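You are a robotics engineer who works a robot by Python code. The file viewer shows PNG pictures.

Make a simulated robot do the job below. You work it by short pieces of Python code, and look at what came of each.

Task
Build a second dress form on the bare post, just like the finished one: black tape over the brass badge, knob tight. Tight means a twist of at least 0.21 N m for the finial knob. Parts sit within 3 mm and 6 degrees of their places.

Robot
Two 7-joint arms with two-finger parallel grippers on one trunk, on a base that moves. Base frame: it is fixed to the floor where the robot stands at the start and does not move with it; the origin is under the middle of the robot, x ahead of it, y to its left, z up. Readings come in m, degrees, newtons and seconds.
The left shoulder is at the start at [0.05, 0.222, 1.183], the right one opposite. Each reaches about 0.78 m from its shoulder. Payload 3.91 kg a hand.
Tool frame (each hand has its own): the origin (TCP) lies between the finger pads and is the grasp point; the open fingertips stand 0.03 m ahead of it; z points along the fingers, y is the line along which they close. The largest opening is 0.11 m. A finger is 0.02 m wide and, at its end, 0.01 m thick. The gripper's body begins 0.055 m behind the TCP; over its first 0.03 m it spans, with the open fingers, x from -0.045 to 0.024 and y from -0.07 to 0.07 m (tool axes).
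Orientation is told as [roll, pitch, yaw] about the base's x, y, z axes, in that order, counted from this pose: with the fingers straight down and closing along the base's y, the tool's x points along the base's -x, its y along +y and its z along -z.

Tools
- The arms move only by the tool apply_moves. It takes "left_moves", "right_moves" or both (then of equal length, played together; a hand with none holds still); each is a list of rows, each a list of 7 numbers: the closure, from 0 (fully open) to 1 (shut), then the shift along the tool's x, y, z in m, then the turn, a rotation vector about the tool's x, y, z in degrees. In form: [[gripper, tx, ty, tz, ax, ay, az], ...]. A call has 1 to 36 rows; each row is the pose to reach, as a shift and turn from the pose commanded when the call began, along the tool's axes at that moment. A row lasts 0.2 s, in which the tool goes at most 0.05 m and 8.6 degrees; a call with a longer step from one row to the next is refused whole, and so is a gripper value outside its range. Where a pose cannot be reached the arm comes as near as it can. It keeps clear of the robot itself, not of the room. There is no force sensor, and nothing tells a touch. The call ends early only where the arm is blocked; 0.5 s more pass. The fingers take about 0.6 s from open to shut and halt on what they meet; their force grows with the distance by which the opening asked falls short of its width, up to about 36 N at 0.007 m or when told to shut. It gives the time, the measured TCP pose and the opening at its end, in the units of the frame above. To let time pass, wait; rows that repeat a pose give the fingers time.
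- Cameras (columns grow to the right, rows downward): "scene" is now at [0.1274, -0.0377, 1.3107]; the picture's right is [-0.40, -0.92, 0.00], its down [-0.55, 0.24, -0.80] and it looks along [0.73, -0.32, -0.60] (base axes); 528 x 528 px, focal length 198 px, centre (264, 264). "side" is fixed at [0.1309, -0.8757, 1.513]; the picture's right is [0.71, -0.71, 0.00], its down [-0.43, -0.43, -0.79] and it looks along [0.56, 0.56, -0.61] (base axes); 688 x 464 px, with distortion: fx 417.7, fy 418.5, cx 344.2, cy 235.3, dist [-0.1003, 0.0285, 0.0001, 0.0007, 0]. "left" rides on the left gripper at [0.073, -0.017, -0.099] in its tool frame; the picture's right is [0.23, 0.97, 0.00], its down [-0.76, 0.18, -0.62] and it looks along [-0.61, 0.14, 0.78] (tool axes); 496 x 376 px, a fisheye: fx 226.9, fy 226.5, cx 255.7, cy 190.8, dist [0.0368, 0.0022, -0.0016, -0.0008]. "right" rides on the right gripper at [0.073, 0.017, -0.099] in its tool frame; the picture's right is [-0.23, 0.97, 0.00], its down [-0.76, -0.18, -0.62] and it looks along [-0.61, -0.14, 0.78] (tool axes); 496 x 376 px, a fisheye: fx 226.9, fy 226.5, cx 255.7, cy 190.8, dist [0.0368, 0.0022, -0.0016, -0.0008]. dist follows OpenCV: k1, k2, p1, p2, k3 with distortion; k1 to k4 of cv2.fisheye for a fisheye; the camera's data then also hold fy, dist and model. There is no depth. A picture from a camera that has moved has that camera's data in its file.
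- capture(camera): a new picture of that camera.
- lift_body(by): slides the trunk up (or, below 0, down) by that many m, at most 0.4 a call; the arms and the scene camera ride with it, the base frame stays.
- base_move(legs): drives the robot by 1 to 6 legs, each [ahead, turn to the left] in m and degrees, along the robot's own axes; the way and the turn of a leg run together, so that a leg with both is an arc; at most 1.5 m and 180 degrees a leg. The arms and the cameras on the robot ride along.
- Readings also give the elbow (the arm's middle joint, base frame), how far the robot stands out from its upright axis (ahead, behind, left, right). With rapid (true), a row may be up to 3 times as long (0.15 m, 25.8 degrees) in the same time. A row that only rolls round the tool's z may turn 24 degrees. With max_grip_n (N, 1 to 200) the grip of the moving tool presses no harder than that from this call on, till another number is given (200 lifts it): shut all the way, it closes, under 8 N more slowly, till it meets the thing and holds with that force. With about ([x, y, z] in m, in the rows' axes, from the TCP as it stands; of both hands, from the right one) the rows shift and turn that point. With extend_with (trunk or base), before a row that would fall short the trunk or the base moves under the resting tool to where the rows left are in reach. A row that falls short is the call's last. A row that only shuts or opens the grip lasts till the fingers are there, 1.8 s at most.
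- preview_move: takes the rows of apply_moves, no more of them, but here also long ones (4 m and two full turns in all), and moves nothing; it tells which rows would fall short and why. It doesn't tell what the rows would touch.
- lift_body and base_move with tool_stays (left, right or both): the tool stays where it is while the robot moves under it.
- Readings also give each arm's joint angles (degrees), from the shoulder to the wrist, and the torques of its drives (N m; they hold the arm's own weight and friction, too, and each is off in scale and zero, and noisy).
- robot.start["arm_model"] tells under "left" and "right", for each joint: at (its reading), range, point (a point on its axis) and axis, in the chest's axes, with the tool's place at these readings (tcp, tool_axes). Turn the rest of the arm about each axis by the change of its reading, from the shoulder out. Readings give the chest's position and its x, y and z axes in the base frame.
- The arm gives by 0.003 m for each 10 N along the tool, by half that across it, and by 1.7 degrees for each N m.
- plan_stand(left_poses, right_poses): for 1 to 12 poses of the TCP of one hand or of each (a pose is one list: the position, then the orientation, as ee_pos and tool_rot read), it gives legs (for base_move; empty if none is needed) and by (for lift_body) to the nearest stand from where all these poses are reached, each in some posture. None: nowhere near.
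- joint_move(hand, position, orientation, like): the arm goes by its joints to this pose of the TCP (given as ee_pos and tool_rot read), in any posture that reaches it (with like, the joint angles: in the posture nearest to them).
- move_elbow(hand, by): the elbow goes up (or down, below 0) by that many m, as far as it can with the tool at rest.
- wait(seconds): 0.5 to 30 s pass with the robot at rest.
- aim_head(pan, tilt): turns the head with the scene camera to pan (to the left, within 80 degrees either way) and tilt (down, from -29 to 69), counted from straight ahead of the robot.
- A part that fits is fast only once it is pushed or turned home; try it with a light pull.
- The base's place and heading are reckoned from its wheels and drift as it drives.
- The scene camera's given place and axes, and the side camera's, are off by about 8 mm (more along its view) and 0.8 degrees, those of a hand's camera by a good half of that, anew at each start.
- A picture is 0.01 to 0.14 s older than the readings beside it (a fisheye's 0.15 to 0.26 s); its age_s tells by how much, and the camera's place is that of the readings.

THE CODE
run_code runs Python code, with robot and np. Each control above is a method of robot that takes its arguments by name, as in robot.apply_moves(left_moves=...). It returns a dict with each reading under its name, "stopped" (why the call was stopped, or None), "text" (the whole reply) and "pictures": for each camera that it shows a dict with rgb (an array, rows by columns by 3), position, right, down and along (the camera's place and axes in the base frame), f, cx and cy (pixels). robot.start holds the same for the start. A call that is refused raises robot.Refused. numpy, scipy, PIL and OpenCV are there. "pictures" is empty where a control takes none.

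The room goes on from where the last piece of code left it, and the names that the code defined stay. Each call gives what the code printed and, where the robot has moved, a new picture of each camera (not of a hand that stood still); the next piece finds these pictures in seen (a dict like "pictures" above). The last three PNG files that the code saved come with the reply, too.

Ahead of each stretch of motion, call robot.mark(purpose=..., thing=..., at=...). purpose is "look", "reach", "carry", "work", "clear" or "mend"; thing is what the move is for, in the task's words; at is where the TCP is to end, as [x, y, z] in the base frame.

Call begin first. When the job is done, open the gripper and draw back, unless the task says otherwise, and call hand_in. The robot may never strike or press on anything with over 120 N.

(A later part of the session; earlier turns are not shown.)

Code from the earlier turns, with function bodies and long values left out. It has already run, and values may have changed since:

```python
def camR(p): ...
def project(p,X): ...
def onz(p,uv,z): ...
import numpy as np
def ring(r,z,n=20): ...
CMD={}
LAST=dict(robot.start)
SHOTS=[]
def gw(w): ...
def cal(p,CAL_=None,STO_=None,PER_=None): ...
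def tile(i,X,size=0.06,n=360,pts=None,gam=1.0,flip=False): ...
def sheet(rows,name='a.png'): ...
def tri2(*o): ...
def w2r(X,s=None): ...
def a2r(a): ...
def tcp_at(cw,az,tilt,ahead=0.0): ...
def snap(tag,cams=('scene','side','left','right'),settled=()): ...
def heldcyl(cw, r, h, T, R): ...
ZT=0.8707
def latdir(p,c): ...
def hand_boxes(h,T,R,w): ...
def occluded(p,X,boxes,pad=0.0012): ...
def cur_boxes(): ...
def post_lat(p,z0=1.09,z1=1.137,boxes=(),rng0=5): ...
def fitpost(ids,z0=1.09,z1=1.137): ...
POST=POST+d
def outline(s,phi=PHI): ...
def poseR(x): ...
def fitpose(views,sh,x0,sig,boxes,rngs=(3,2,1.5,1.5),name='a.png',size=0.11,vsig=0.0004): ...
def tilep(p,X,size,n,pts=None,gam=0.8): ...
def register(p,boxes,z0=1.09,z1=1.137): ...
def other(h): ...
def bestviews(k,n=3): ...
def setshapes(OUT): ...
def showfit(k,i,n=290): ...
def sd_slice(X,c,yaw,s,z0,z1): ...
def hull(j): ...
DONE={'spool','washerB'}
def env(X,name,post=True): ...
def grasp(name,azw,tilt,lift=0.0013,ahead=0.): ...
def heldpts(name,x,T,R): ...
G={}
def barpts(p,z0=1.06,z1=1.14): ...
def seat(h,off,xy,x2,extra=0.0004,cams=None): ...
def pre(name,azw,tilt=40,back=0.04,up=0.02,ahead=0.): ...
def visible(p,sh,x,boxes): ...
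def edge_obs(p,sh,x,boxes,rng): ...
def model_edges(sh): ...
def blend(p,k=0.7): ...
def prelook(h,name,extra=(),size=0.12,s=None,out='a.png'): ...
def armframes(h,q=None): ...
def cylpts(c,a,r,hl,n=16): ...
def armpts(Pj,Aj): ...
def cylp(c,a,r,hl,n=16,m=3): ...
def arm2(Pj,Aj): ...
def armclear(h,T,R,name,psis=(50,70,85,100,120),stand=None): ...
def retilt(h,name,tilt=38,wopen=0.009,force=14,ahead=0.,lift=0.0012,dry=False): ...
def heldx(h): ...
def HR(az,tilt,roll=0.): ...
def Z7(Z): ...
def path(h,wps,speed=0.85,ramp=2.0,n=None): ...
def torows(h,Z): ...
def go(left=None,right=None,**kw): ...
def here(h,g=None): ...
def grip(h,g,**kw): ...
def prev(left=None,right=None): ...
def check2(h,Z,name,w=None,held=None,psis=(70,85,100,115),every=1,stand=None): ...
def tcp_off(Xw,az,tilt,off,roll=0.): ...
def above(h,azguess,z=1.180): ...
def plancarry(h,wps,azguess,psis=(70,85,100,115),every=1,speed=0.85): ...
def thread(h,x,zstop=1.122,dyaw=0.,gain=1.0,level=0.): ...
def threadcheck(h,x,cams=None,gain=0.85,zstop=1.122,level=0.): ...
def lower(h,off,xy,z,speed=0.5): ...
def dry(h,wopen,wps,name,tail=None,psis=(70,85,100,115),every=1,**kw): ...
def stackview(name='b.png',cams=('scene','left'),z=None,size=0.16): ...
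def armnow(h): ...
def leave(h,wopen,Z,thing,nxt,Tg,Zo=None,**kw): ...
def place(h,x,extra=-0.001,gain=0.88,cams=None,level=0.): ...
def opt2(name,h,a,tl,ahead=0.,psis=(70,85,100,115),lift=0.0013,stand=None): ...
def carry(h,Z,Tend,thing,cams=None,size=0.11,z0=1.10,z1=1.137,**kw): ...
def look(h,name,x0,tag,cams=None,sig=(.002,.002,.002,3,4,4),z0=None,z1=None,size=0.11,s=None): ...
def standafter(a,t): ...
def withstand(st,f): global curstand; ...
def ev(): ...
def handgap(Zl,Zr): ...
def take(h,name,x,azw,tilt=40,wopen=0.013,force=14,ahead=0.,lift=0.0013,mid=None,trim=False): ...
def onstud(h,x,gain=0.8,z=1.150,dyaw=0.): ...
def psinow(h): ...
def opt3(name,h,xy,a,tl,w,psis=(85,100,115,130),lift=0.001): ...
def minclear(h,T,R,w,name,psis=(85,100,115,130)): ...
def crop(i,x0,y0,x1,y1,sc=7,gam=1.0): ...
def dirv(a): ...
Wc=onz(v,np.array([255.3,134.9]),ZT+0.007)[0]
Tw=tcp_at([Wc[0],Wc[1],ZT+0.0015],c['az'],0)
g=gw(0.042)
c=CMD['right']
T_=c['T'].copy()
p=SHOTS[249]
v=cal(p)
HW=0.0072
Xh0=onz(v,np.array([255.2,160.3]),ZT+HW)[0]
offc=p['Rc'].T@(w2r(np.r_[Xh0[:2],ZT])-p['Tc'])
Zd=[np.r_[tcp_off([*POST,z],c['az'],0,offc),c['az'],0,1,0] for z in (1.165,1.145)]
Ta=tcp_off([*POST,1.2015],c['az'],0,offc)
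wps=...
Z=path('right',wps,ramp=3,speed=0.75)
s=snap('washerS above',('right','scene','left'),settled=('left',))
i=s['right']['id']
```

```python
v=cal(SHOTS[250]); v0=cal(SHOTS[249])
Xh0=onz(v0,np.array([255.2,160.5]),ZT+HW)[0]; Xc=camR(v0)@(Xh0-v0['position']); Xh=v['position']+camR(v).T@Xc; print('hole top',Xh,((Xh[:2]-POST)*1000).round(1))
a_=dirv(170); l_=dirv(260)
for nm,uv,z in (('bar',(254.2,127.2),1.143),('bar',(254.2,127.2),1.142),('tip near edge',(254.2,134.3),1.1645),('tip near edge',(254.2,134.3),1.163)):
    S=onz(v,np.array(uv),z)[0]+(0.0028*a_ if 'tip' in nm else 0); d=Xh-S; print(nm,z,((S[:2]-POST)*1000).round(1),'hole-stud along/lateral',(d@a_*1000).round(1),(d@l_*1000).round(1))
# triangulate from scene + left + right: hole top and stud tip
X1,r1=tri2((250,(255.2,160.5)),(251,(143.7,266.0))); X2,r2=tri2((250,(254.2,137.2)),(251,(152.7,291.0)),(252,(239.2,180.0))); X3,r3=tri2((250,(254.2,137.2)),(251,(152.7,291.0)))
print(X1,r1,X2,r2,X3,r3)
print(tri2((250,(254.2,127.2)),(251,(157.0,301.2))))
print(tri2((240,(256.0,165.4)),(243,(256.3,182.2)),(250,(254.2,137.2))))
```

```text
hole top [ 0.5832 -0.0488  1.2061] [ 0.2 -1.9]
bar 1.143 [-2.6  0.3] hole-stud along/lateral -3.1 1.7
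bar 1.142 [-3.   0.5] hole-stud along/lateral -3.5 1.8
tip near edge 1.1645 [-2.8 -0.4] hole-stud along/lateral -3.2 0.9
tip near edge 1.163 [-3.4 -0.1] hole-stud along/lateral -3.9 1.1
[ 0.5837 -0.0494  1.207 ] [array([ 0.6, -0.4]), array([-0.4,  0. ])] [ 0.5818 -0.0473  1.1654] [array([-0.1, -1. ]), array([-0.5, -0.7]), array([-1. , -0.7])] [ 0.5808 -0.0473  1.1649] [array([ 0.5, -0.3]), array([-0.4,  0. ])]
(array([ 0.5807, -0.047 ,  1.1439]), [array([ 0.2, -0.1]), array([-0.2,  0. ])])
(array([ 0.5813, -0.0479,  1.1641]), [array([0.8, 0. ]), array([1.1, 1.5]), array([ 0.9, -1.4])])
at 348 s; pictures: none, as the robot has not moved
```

```python
c=CMD['right']; T1=c['T']+0.0031*a_-0.0018*l_
Z=path('right',[(T1-[0,0,0.014],c['az'],0,1),(T1-[0,0,0.0315],c['az'],0,1)],speed=0.2,ramp=1.5); go(right=Z)
s=snap('washerS near',('right','scene','left'),settled=('left',)); i=s['right']['id']
sheet([[crop(i,225,105,290,185,11,0.8)]],'a.png')
sheet([[tile(i+1,np.r_[POST,1.163],0.06,700),tile(i+2,np.r_[POST,1.163],0.06,700)]],'b.png')
```

```text
right at [ 0.5823 -0.0447  1.2009] az,tilt [170.   0.] err mm [-0.2 -0.5 -0.9] rot [ 0.    0.   -0.04] w 0.0274 q [120.6, 9.4, -95.7, 90.8, 120.0, -89.4, -88.1] elbow [0.5233, -0.3293, 1.3845] chest [0.209, -0.0886, 1.2347]
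right #253 TCP by camera data - cmd mm [ 1.  -0.3 -1.1] [ 0.15  0.   -0.09]
left #255 TCP by camera data - cmd mm [0.6 0.8 1.2] [-0.28  0.06  0.1 ]
at 349 s; pictures: scene, right, side, a.png, b.png
```

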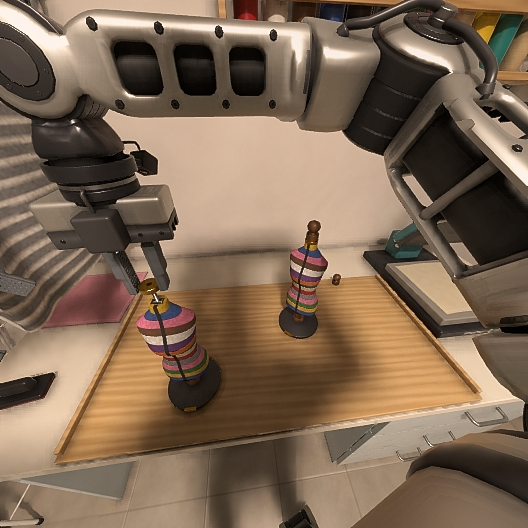

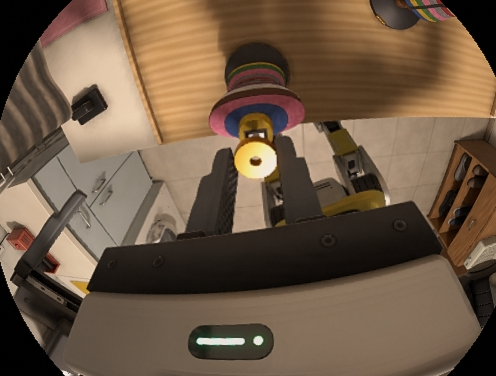

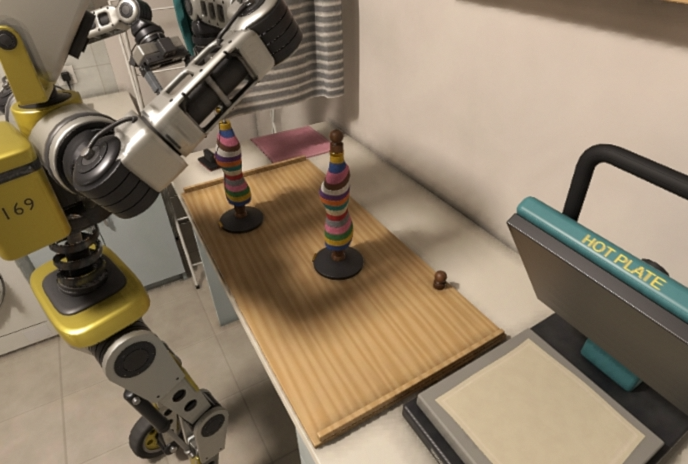

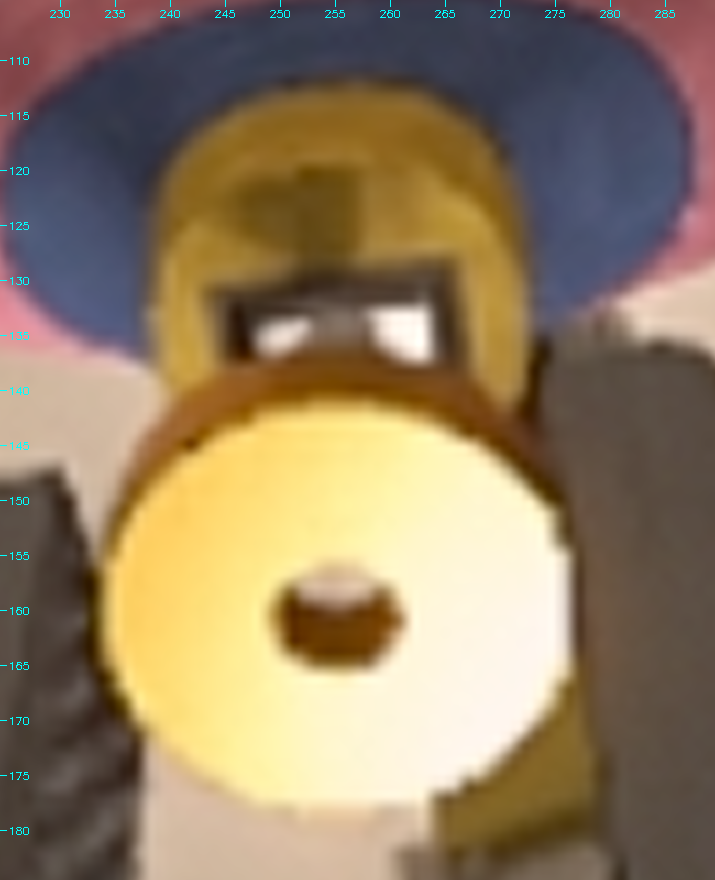

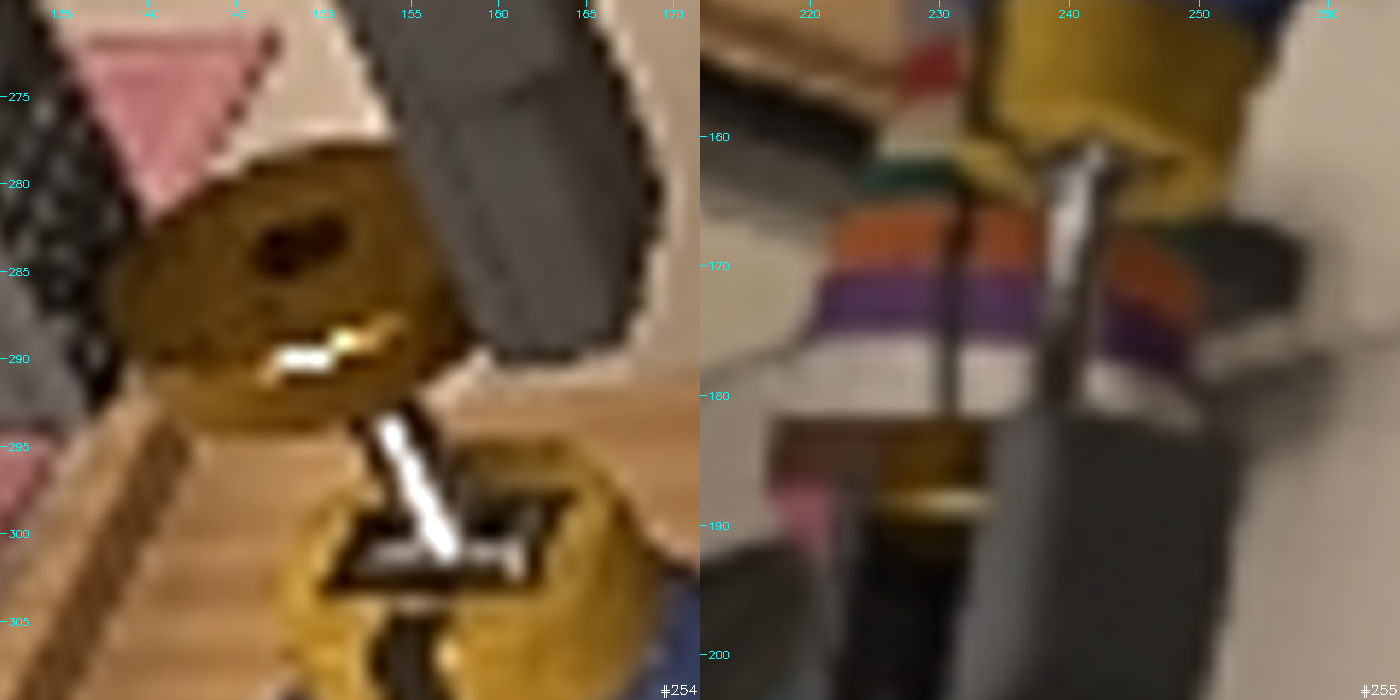

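```python
def rep(d,s=''): print(s,'along/lateral',(d@a_*1000).round(2),(d@l_*1000).round(2))
v1=cal(SHOTS[250]); v=cal(SHOTS[253]); Xh=v['position']+camR(v).T@Xc; print('hole top',Xh,((Xh[:2]-POST)*1000).round(1))
E1=onz(v1,np.array([[243.7,123.0],[263.0,120.0]]),1.1435); S1=onz(v1,np.array([254.2,127.2]),1.143)[0]
E2=onz(v,np.array([[243.3,131.0],[266.0,127.7]]),1.1435); print(E1,E2,np.linalg.norm(E1[0]-E1[1]),np.linalg.norm(E2[0]-E2[1]))
S2=S1+E2.mean(0)-E1.mean(0); print(S1,S2); rep(Xh-S2,'by neck edge')
S3=onz(v,np.array([255.5,134.5]),1.143)[0]; rep(Xh-S3,'stud base (lateral only)')
X1,r1=tri2((253,(255.2,160.5)),(254,(148.8,283.5))); print(X1,r1); rep(X1-np.array([0.5808,-0.0473,1.1649]),'scene+hand')
# scene: the stud's axis against the hole
vs=cal(SHOTS[254]); 
for z in (1.143,1.1649,1.170,1.177): print(z,project(vs,np.array([0.5808,-0.0472,z])), project(cal(SHOTS[255]),np.array([0.5808,-0.0472,z])))
vl=cal(SHOTS[255]); R_=ring(0.014,0)+[*X1[:2],X1[2]-0.004]; print(project(vl,R_)[:,0].min(), project(vl,X1-[0,0,0.004]))
def prof(i,v_,u0,u1): 
    im=SHOTS[i]['rgb'].astype(float); print(v_,[(u,)+tuple(im[v_-1:v_+2,u].mean(0).round().astype(int).tolist()) for u in range(u0,u1)])
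prof(255,184,222,230); prof(255,178,235,244); prof(255,190,220,230)
```

```text
hole top [ 0.581  -0.0447  1.1761] [-1.9  2.2]
[[ 0.5878 -0.0399  1.1435]
 [ 0.5838 -0.0563  1.1435]] [[ 0.5902 -0.039   1.1435]
 [ 0.586  -0.0554  1.1435]] 0.016913995507777828 0.01696017818937024
[ 0.5803 -0.0466  1.143 ] [ 0.5826 -0.0457  1.143 ]
by neck edge along/lateral 1.72 -0.64
stud base (lateral only) along/lateral 2.86 -0.82
[ 0.5821 -0.0461  1.1776] [array([ 1.3, -0.8]), array([-0.8,  0.1])]
scene+hand along/lateral -1.06 -1.44
1.143 [[156.9968 301.1618]] [[240.4241 161.5807]]
1.1649 [[151.9923 290.5698]] [[237.3852 178.6042]]
1.17 [[150.758  287.9575]] [[236.6666 182.6881]]
1.177 [[149.0184 284.2756]] [[235.6752 188.361 ]]
225.73720583564696 [[237.4606 185.6444]]
184 [(222, 67, 45, 33), (223, 68, 46, 34), (224, 68, 47, 34), (225, 66, 44, 27), (226, 64, 41, 18), (227, 66, 41, 12), (228, 70, 45, 10), (229, 73, 48, 11)]
178 [(235, 169, 154, 144), (236, 154, 140, 131), (237, 110, 98, 90), (238, 60, 49, 41), (239, 42, 32, 23), (240, 51, 39, 30), (241, 83, 70, 62), (242, 130, 115, 109), (243, 117, 102, 99)]
190 [(220, 119, 74, 77), (221, 111, 73, 76), (222, 77, 54, 55), (223, 64, 53, 51), (224, 43, 36, 30), (225, 33, 23, 13), (226, 40, 26, 9), (227, 45, 30, 7), (228, 51, 36, 10), (229, 56, 41, 14)]
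at 349 s; pictures: none, as the robot has not moved
```

```python
s=snap('washerS near2',('right','scene','left'),settled=('left','right')); i=s['right']['id']; print(i,[p.get('age_s') for p in s.values()])
sheet([[crop(253,235,105,280,170,12,0.8),crop(i,235,105,280,170,12,0.8)]],'a.png')
sheet([[crop(255,215,170,255,195,16,0.7),crop(i+2,215,170,255,195,16,0.7)],[crop(254,130,272,170,305,16,0.7),crop(i+1,130,272,170,305,16,0.7)]],'b.png') if False else None
sheet([[crop(255,215,165,255,200,16,0.7),crop(i+2,215,165,255,200,16,0.7)]],'b.png'); sheet([[crop(254,130,272,170,307,16,0.7),crop(i+1,130,272,170,307,16,0.7)]],'c.png')
```

```text
right #256 TCP by camera data - cmd mm [ 1.  -0.3 -1.1] [ 0.15  0.   -0.09]
left #258 TCP by camera data - cmd mm [0.6 0.8 1.2] [-0.28  0.06  0.1 ]
256 [0.182, 0.09, 0.226]
at 349 s; pictures: a.png, b.png, c.png
```

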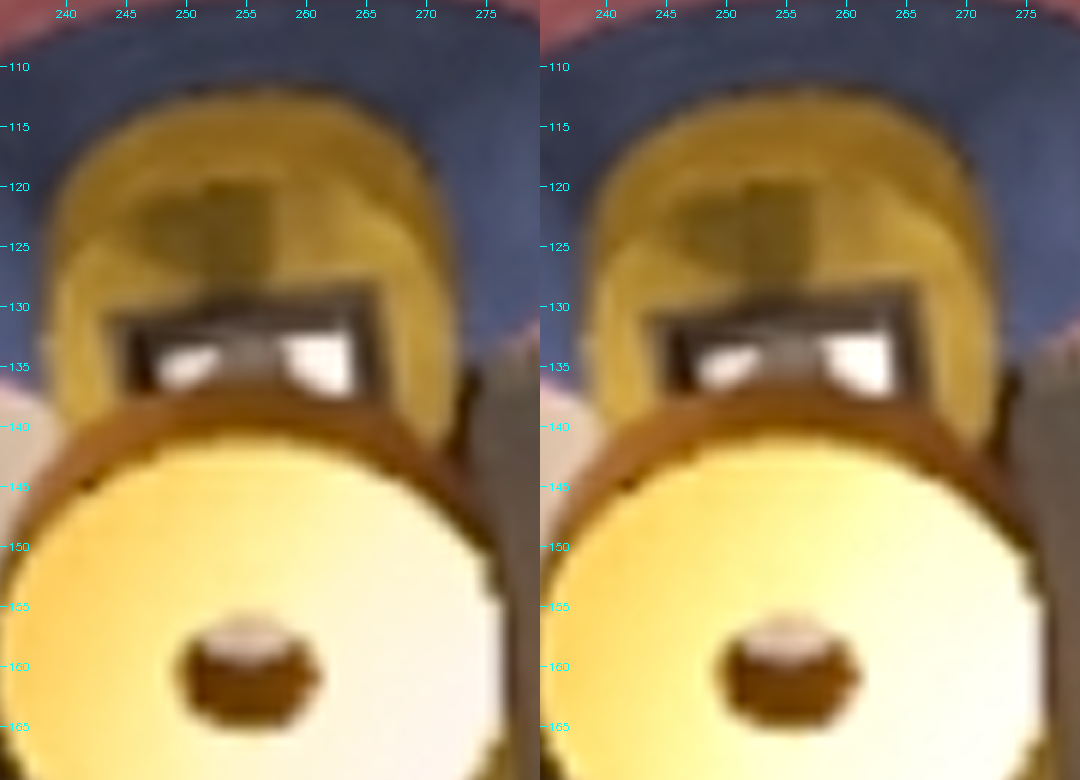

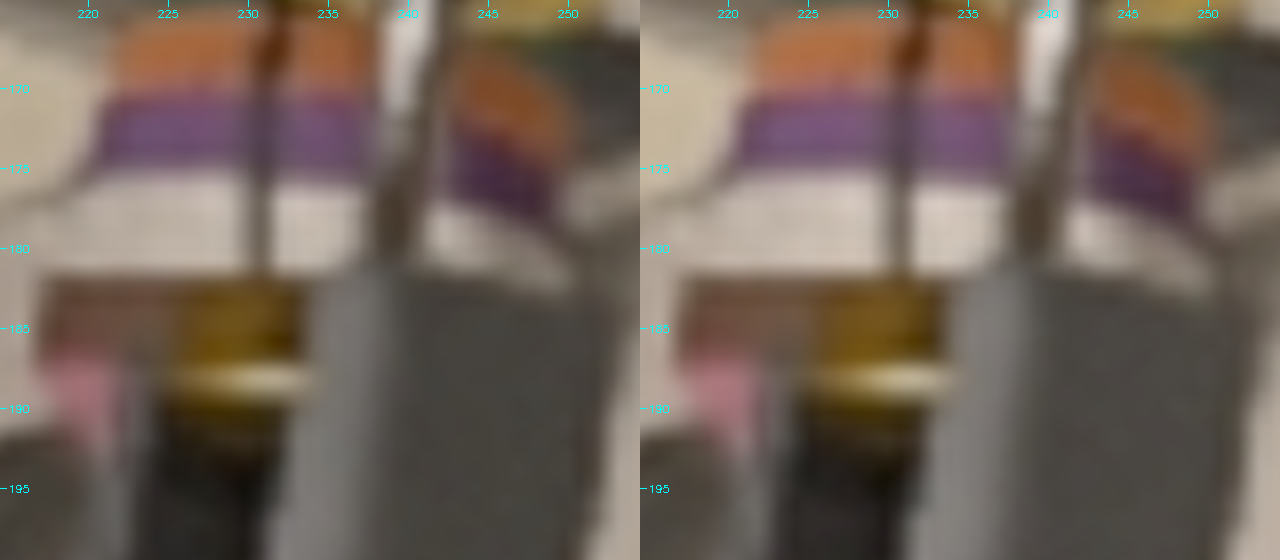

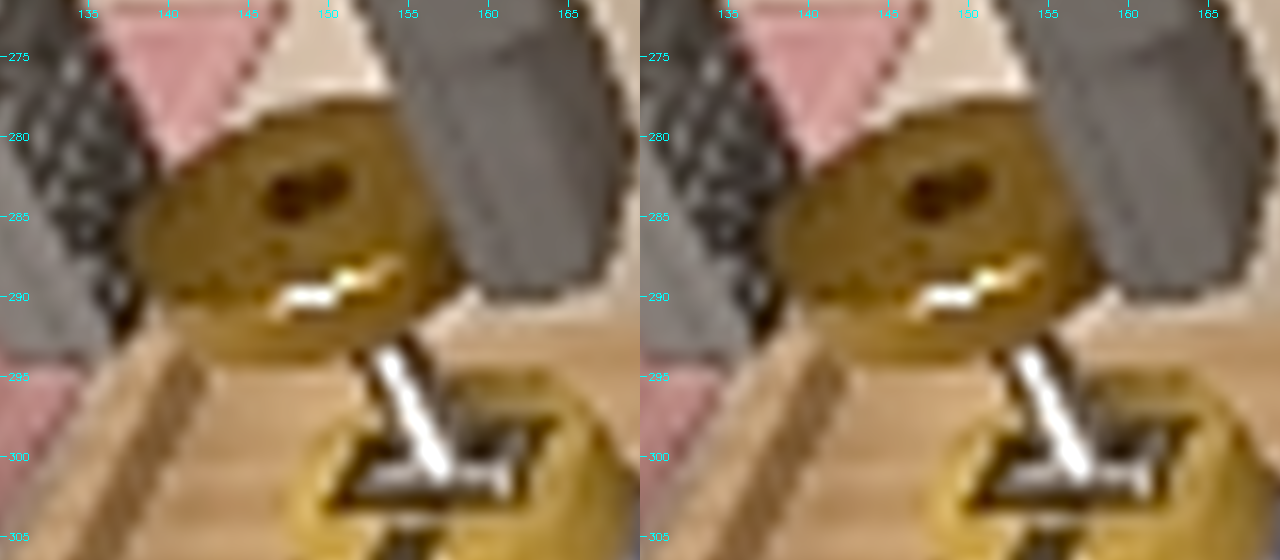

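```python
c=CMD['right']; T1=c['T']-0.0013*a_+0.00045*l_
Z=path('right',[(T1-[0,0,0.003],c['az'],0,1),(T1-[0,0,0.0088],c['az'],0,1)],ramp=1.0,n=4); go(right=Z)
print(LAST['right_torques'] if 'right_torques' in LAST else [k for k in LAST])
s=snap('washerS on',('right','scene','left'),settled=('left',)); i=s['right']['id']
sheet([[crop(i,225,110,290,185,11,0.9)]],'a.png')
sheet([[crop(i+1,133,277,173,312,16,0.7),crop(i+2,217,160,257,195,16,0.7)]],'b.png')
```

```text
right at [ 0.5835 -0.0452  1.1921] az,tilt [170.   0.] err mm [-0.2 -0.3 -0.9] rot [ 0.    0.   -0.04] w 0.0274 q [119.6, 9.6, -96.1, 91.5, 119.1, -88.6, -87.9] elbow [0.5268, -0.3281, 1.3782] chest [0.2088, -0.0886, 1.2347]
['stopped', 'text', 't', 'left_ee_pos', 'left_tool_rot', 'left_gripper_width', 'left_joint angles', 'left_joint torques', 'left_elbow', 'right_ee_pos', 'right_tool_rot', 'right_gripper_width', 'right_joint angles', 'right_joint torques', 'right_elbow', 'trunk travel left (down, up)', 'robot x, y, heading', 'stands out', 'chest position', 'chest axes', 'head pan, tilt', 'pictures', 'arm_model', "left joints allow a turn about the tool's z of", "right joints allow a turn about the tool's z of"]
right #259 TCP by camera data - cmd mm [ 1.6 -0.3 -0.5] [0.11 0.01 0.07]
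left #261 TCP by camera data - cmd mm [0.4 0.9 1.2] [-0.28  0.06  0.1 ]
at 350 s; pictures: scene, right, side, a.png, b.png
```

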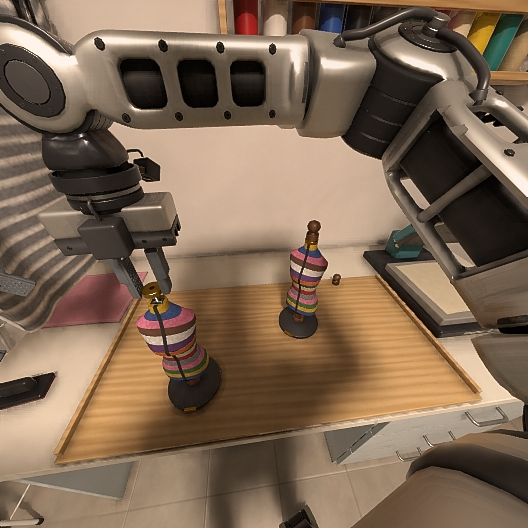

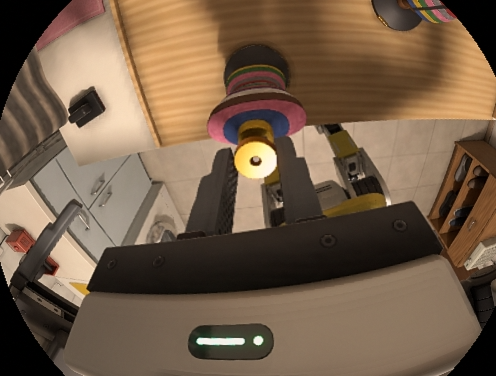

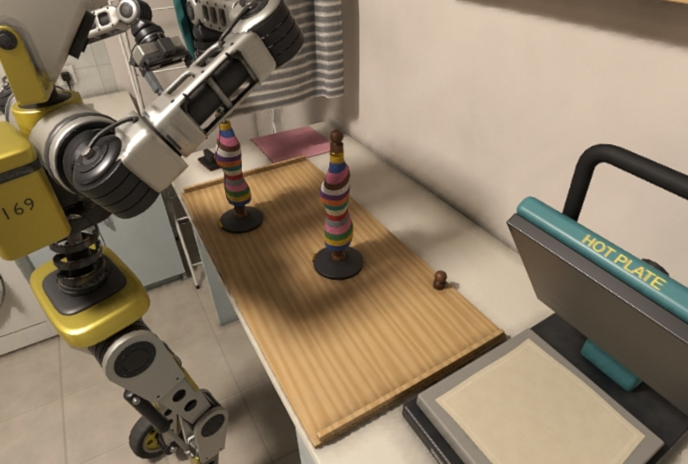

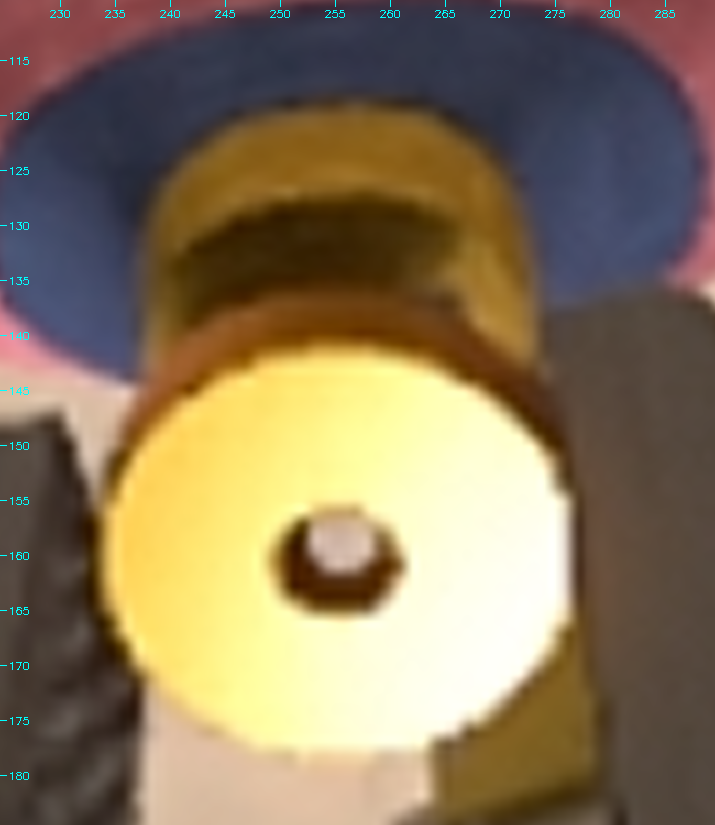

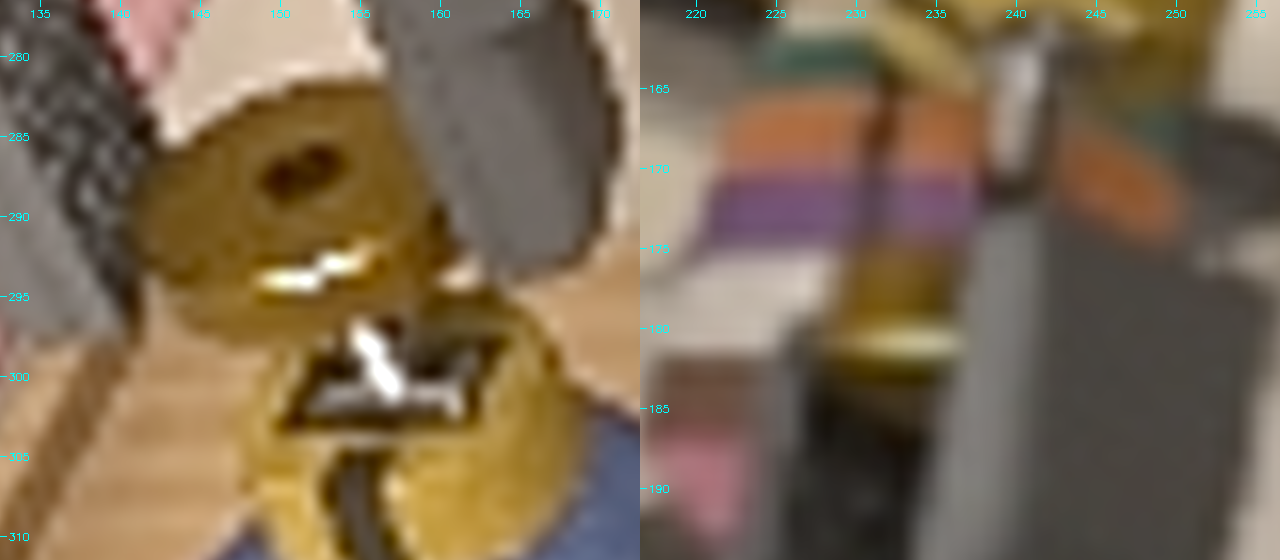

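```python
c=CMD['right']; T1=c['T']-[0,0,0.0170]
go(right=path('right',[(T1,c['az'],0,1)],ramp=1.5,n=5))
print(LAST['right_joint torques'],LAST["right joints allow a turn about the tool's z of"])
s=snap('washerS seat',('right','scene','left'),settled=('left',)); i=s['right']['id']
sheet([[crop(i,225,110,290,190,10,0.9)]],'a.png')
sheet([[crop(i+1,137,283,177,318,16,0.7),crop(i+2,222,143,262,178,16,0.7)]],'b.png')
```

```text
right at [ 0.5833 -0.0439  1.1771] az,tilt [170.   -0.1] err mm [-0.4  1.   1.1] rot [-0.02 -0.1  -0.04] w 0.0274 q [118.9, 9.5, -97.8, 92.9, 118.2, -86.3, -87.4] elbow [0.529, -0.3305, 1.3729] chest [0.2082, -0.0873, 1.2339]
[9.25, 1.45, 3.53, -2.15, 0.05, 0.1, -0.07] [290.0, -90.0]
right #262 TCP by camera data - cmd mm [ 0.4 -0.5 -0. ] [ 0.03 -0.11 -0.05]
left #264 TCP by camera data - cmd mm [0.3 0.8 1.2] [-0.29  0.06  0.1 ]
at 351 s; pictures: scene, right, side, a.png, b.png
```

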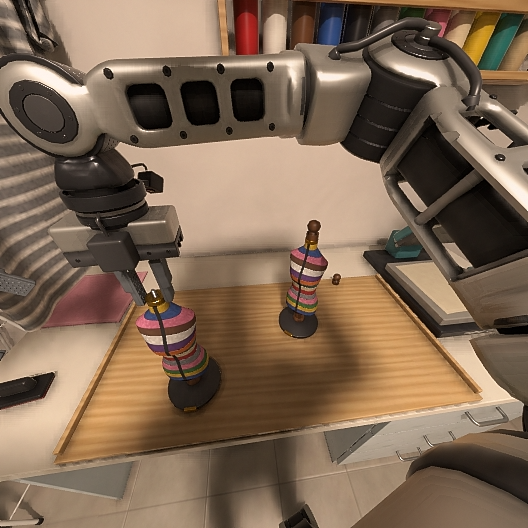

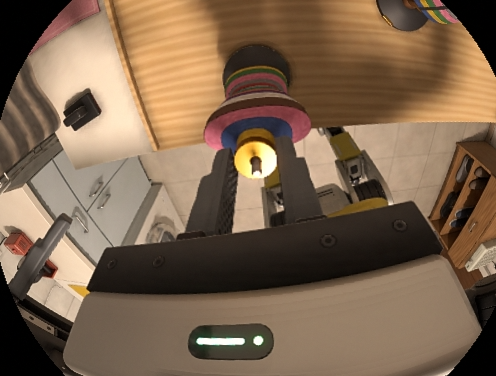

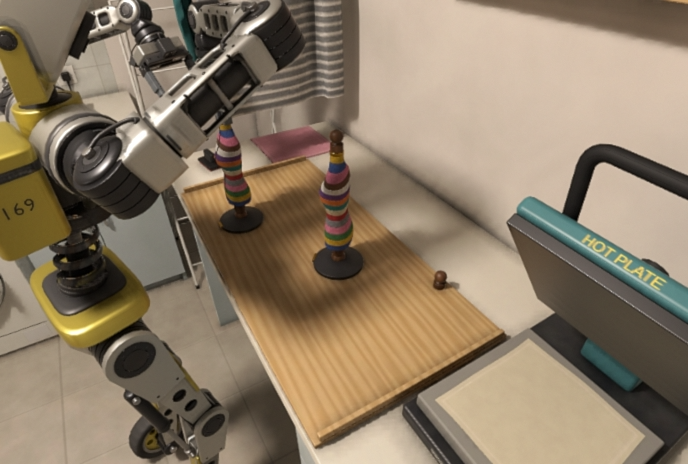

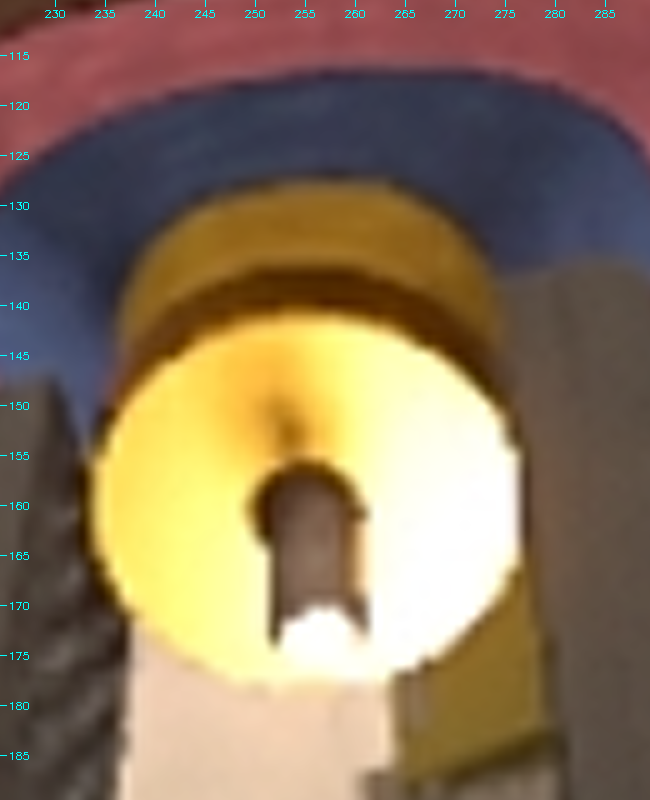

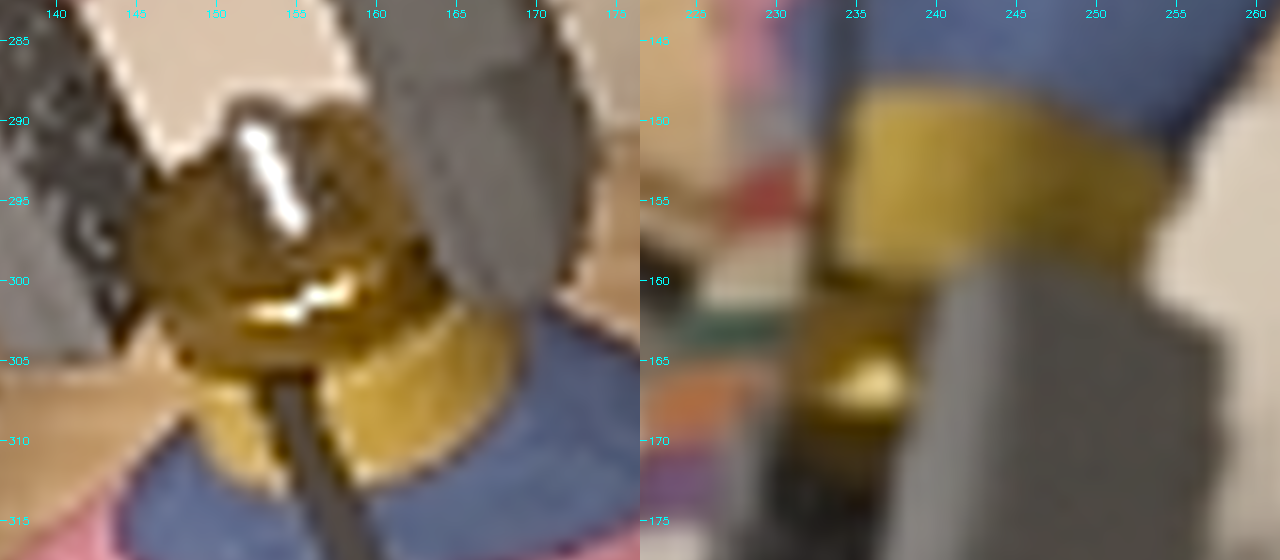

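```python
DONE.add('washerS') if isinstance(DONE,set) else DONE.append('washerS')
K0=np.array([0.7407,-0.5601])
def knobpts(xy,z0,rb=0.0122,hb=0.0145,rs=0.01275,hs=0.028,cam=None):
    P=[ring(rb,0)+[*xy,z0],ring(rb,hb)+[*xy,z0]]; C=np.array([*xy,z0+hs])
    if cam is not None:
        n=C-cam['position']; n/=np.linalg.norm(n); e1=np.cross(n,[0,0,1]); e1/=np.linalg.norm(e1); e2=np.cross(n,e1); t=np.linspace(0,2*np.pi,40,endpoint=False)
        P.append(C+rs*(np.outer(np.cos(t),e1)+np.outer(np.sin(t),e2)))
    return np.vstack(P)
ids=[p['id'] for p in SHOTS if p['cam'] in('right','left') and np.linalg.norm(cal(p)['position']-[*K0,0.9])<0.33]; print(ids)
ids=ids[-6:]
sheet([[tile(i,np.r_[K0,ZT+0.02],0.07,400,pts=knobpts(K0,ZT,cam=cal(SHOTS[i]))) for i in ids[j:j+3]] for j in range(0,len(ids)-2,3)],'a.png')
for azw in (60,90,110,130,150):
    Tk=tcp_at([*K0,ZT+0.004],a2r(azw),0); print(azw,Tk,minclear('right',Tk,HR(a2r(azw),0,0),0.044,'knob'),minclear('right',Tk+[0,0,0.1],HR(a2r(azw),0,0),0.044,'knob'))
print(armclear('right',Tk,HR(a2r(110),0,0),'knob',psis=(70,85,100,115,130)))
```

```text
[43, 45, 76, 93, 95, 97, 99, 101, 111, 115, 137, 160, 233, 236]
60 [ 0.743  -0.5593  0.9047] (np.float64(0.0853902911460534), 'hot', np.float64(14.795612204089139)) (np.float64(0.0853902911460534), 'hot', np.float64(3.647703603519716))
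90 [ 0.743  -0.5593  0.9047] (np.float64(0.07732385601833552), 'hot', np.float64(14.795612204089139)) (np.float64(0.07732385601833552), 'hot', np.float64(3.647703603519716))
110 [ 0.743  -0.5593  0.9047] (np.float64(0.080350890187674), 'hot', np.float64(14.795612204089139)) (np.float64(0.080350890187674), 'hot', np.float64(3.647703603519716))
130 [ 0.743  -0.5593  0.9047] (np.float64(0.0966911427675724), 'hot', np.float64(14.795612204089139)) (np.float64(0.0966911427675724), 'hot', np.float64(3.647703603519716))
150 [ 0.743  -0.5593  0.9047] (np.float64(0.1219850858008396), 'rim', np.float64(13.734573356571872)) (np.float64(0.12437373814045077), 'hot', np.float64(3.647703603519716))
  psi70 mg30 fore/ref 130 q=[58, 48, -52, 45, 66, -84, -116]
  psi85 mg36 fore/hot 126 q=[66, 50, -72, 45, 80, -79, -115]
  psi100 mg42 fore/hot 125 q=[74, 51, -92, 45, 94, -73, -114]
  psi115 mg33 fore/hot 128 q=[83, 50, -113, 45, 108, -67, -116]
  psi130 mg14 fore/ref 131 q=[90, 47, -132, 45, 123, -62, -118]
at 351 s; pictures: a.png
```

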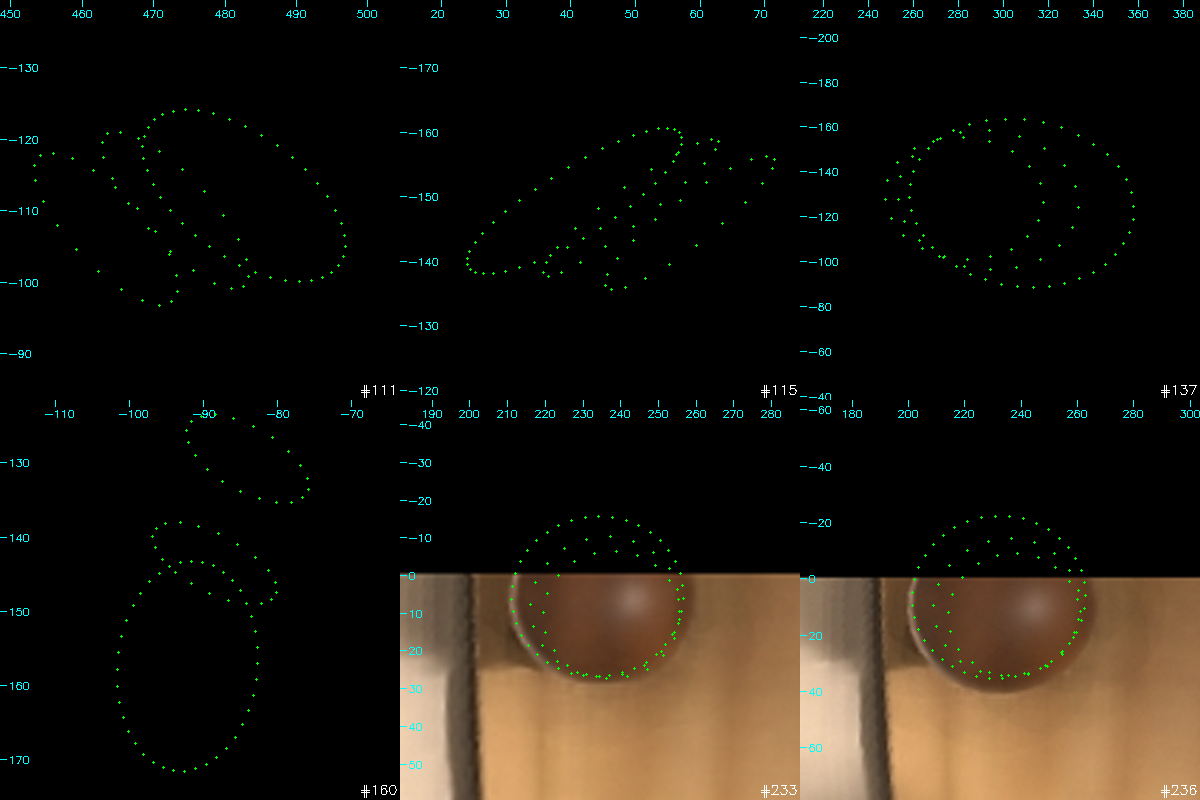

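```python
K0=np.array([0.7400,-0.5595]); azr=a2r(120); Tk=tcp_at([*K0,ZT+0.004],azr,0); Tp=Tk+[-0.002,0.002,0.052]; c=CMD['right']
wps=[(c['T']+[0,0,0.036],170,0,gw(0.044)),((0.635,-0.17,1.248),158,0,gw(0.044)),((0.735,-0.345,1.243),140,0,gw(0.044)),((0.738,-0.51,1.12),125,0,gw(0.044)),(Tp,azr,0,gw(0.044))]
Z=dry('right',0.044,wps,'knob',tail=[np.r_[Tk,azr,0,gw(0.042)]],psis=(85,100,115,130))
handgap(np.array([here('left',CMD['left']['g'])]*len(Z)),Z)
```

```text
0 [ 0.584 -0.045  1.184]  170  0 stack 12 post 17 tab 283 | q4 92 q6 -85 q7 -88 mg [ 9 19 29 30] arm [ 64 122 179 179]
 1 [ 0.584 -0.045  1.209]  170  0 post 22 stack 35 tab 308 | q4 89 q6 -88 q7 -89 mg [ 6 17 26 30] arm [ 76 134 190 204]
 2 [ 0.595 -0.073  1.233]  167  0 post 37 stack 58 tab 331 | q4 89 q6 -91 q7 -91 mg [ 4 14 24 28] arm [ 90 150 200 228]
 3 [ 0.609 -0.11   1.242]  163  0 post 58 stack 72 tab 341 | q4 89 q6 -92 q7 -93 mg [ 3 13 23 28] arm [105 161 204 240]
 4 [ 0.625 -0.148  1.247]  160  0 post 92 stack 98 tab 346 | q4 90 q6 -92 q7 -95 mg [ 3 13 22 27] arm [121 169 210 241]
 5 [ 0.643 -0.185  1.248]  156  0 ref 119 post 130 tab 347 | q4 89 q6 -93 q7 -98 mg [ 3 13 22 22] arm [132 176 212 233]
 6 [ 0.666 -0.22   1.248]  152  0 ref 87 stack 168 tab 346 | q4 85 q6 -93 q7 -101 mg [ 3 13 21 18] arm [140 181 209 224]
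 7 [ 0.691 -0.253  1.247]  149  0 ref 64 stack 205 tab 346 | q4 80 q6 -94 q7 -105 mg [ 3 12 21 14] arm [146 182 206 219]
 8 [ 0.714 -0.287  1.246]  145  0 ref 49 stack 244 tab 345 | q4 74 q6 -95 q7 -109 mg [ 3 12 20 11] arm [150 182 204 217]
 9 [ 0.731 -0.324  1.244]  142  0 ref 48 stack 283 tab 343 | q4 68 q6 -95 q7 -112 mg [ 3 12 19  8] arm [155 183 201 213]
10 [ 0.736 -0.365  1.24 ]  138  0 ref 57 hot 294 tab 338 | q4 66 q6 -95 q7 -114 mg [ 4 12 19  5] arm [163 183 198 209]
11 [ 0.736 -0.403  1.224]  134  0 ref 78 hot 252 tab 322 | q4 66 q6 -94 q7 -115 mg [ 5 13 18  1] arm [161 172 185 196]
12 [ 0.737 -0.437  1.201]  131  0 ref 90 hot 215 tab 299 | q4 66 q6 -91 q7 -116 mg [ 8 16 15 -2] arm [154 161 172 182]
13 [ 0.737 -0.468  1.173]  128  0 ref 97 hot 182 tab 272 | q4 65 q6 -89 q7 -117 mg [10 18 13 -4] arm [142 148 161 169]
14 [ 0.738 -0.495  1.142]  126  0 ref 113 hot 153 tab 241 | q4 64 q6 -86 q7 -118 mg [13 21 13 -5] arm [132 136 147 159]
15 [ 0.738 -0.517  1.107]  124  0 hot 131 ref 132 tab 206 | q4 63 q6 -83 q7 -119 mg [16 24 14 -4] arm [123 126 136 151]
16 [ 0.739 -0.533  1.069]  122  0 hot 113 ref 137 tab 168 | q4 61 q6 -79 q7 -119 mg [20 28 16 -3] arm [117 119 127 141]
17 [ 0.739 -0.546  1.03 ]  121  0 hot 100 ref 146 tab 129 | q4 58 q6 -76 q7 -120 mg [24 31 19  0] arm [114 115 121 133]
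18 [ 0.74  -0.554  0.99 ]  120  0 hot 91 ref 154 tab 88 | q4 55 q6 -73 q7 -121 mg [28 35 24  4] arm [114 114 119 130]
19 [ 0.74  -0.556  0.965]  120  0 hot 89 rim 142 tab 64 | q4 53 q6 -71 q7 -121 mg [30 37 27  7] arm [116 115 120 130]
20 [ 0.74  -0.557  0.957]  120  0 hot 88 rim 139 tab 56 | q4 52 q6 -70 q7 -122 mg [31 38 28  8] arm [116 116 120 131]
21 [ 0.742 -0.559  0.905]  120  0 hot 87 rim 126 tab 4 | q4 45 q6 -67 q7 -125 mg [36 42 34 15] arm [126 125 129 131]
22 rows: every row is in reach
hand to hand [80, 80, 110, 150, 191, 231, 268, 304, 339, 377, 416, 449, 479, 507, 533, 555, 572, 587, 599, 602, 603]
at 351 s; pictures: scene, side
```

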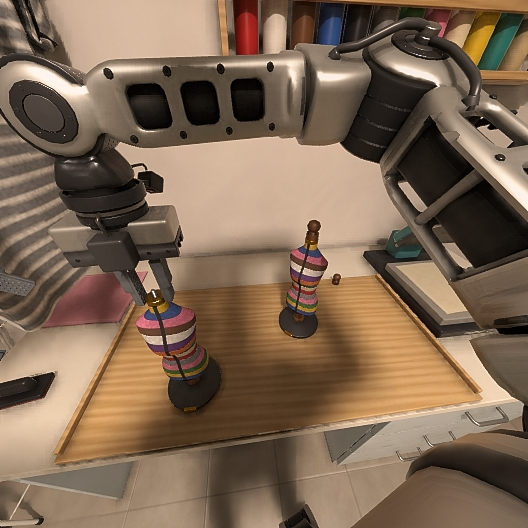

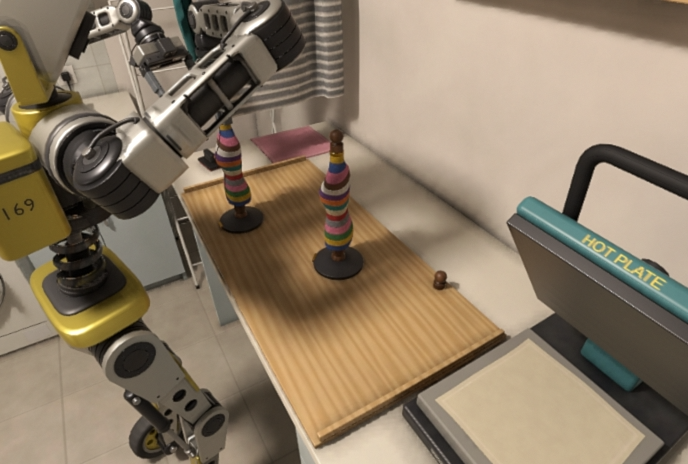

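```python
wps[0]=(c['T']+[0,0,0.042],170,0,gw(0.044))
g0=CMD['right']['g']; CMD['right']['g']=gw(0.044); Z=path('right',wps,ramp=2.5); CMD['right']['g']=g0
leave('right',0.044,Z,'small brass washer','finial knob',Tk)
armnow('right'); print(psinow('right'))
s=snap('knob pre',('right','side')); i=s['right']['id']
sheet([[tile(i,np.r_[K0,ZT+0.02],0.06,700,pts=knobpts(K0,ZT,rs=0.0135,cam=cal(SHOTS[i])),gam=0.7),tile(i+1,np.r_[K0,ZT+0.02],0.1,700)]],'a.png')
stackview(size=0.10,z=1.135)
```

```text
right at [ 0.584  -0.0449  1.1757] az,tilt [170.   -0.1] err mm [ 0.3 -0.  -0.3] rot [-0.02 -0.1  -0.04] w 0.0439 q [118.8, 9.5, -97.9, 93.0, 118.2, -86.2, -87.3] elbow [0.529, -0.3305, 1.3729] chest [0.2083, -0.0873, 1.234]
right at [ 0.7405 -0.558   0.9576] az,tilt [120.2   0.2] err mm [ 0.2 -1.3  0.9] rot [0.17 0.1  0.16] w 0.0439 q [90.8, 53.7, -113.8, 52.2, 105.2, -72.2, -122.1] elbow [0.4644, -0.5294, 1.2312] chest [0.2091, -0.0887, 1.234]
{'wrist': {'post': 482, 'ref': 160}, 'fore': {'post': 464, 'ref': 149}, 'elbow': {'post': 448, 'ref': 191}, 'upper': {'post': 367, 'ref': 197}}
110.0
right #265 TCP by camera data - cmd mm [ 1.4 -2.1  0.6] [ 0.12 -0.04  0.24]
left #268 TCP by camera data - cmd mm [0.5 0.9 1.2] [-0.29  0.06  0.11]
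at 356 s; pictures: scene, right, side, a.png, b.png
```

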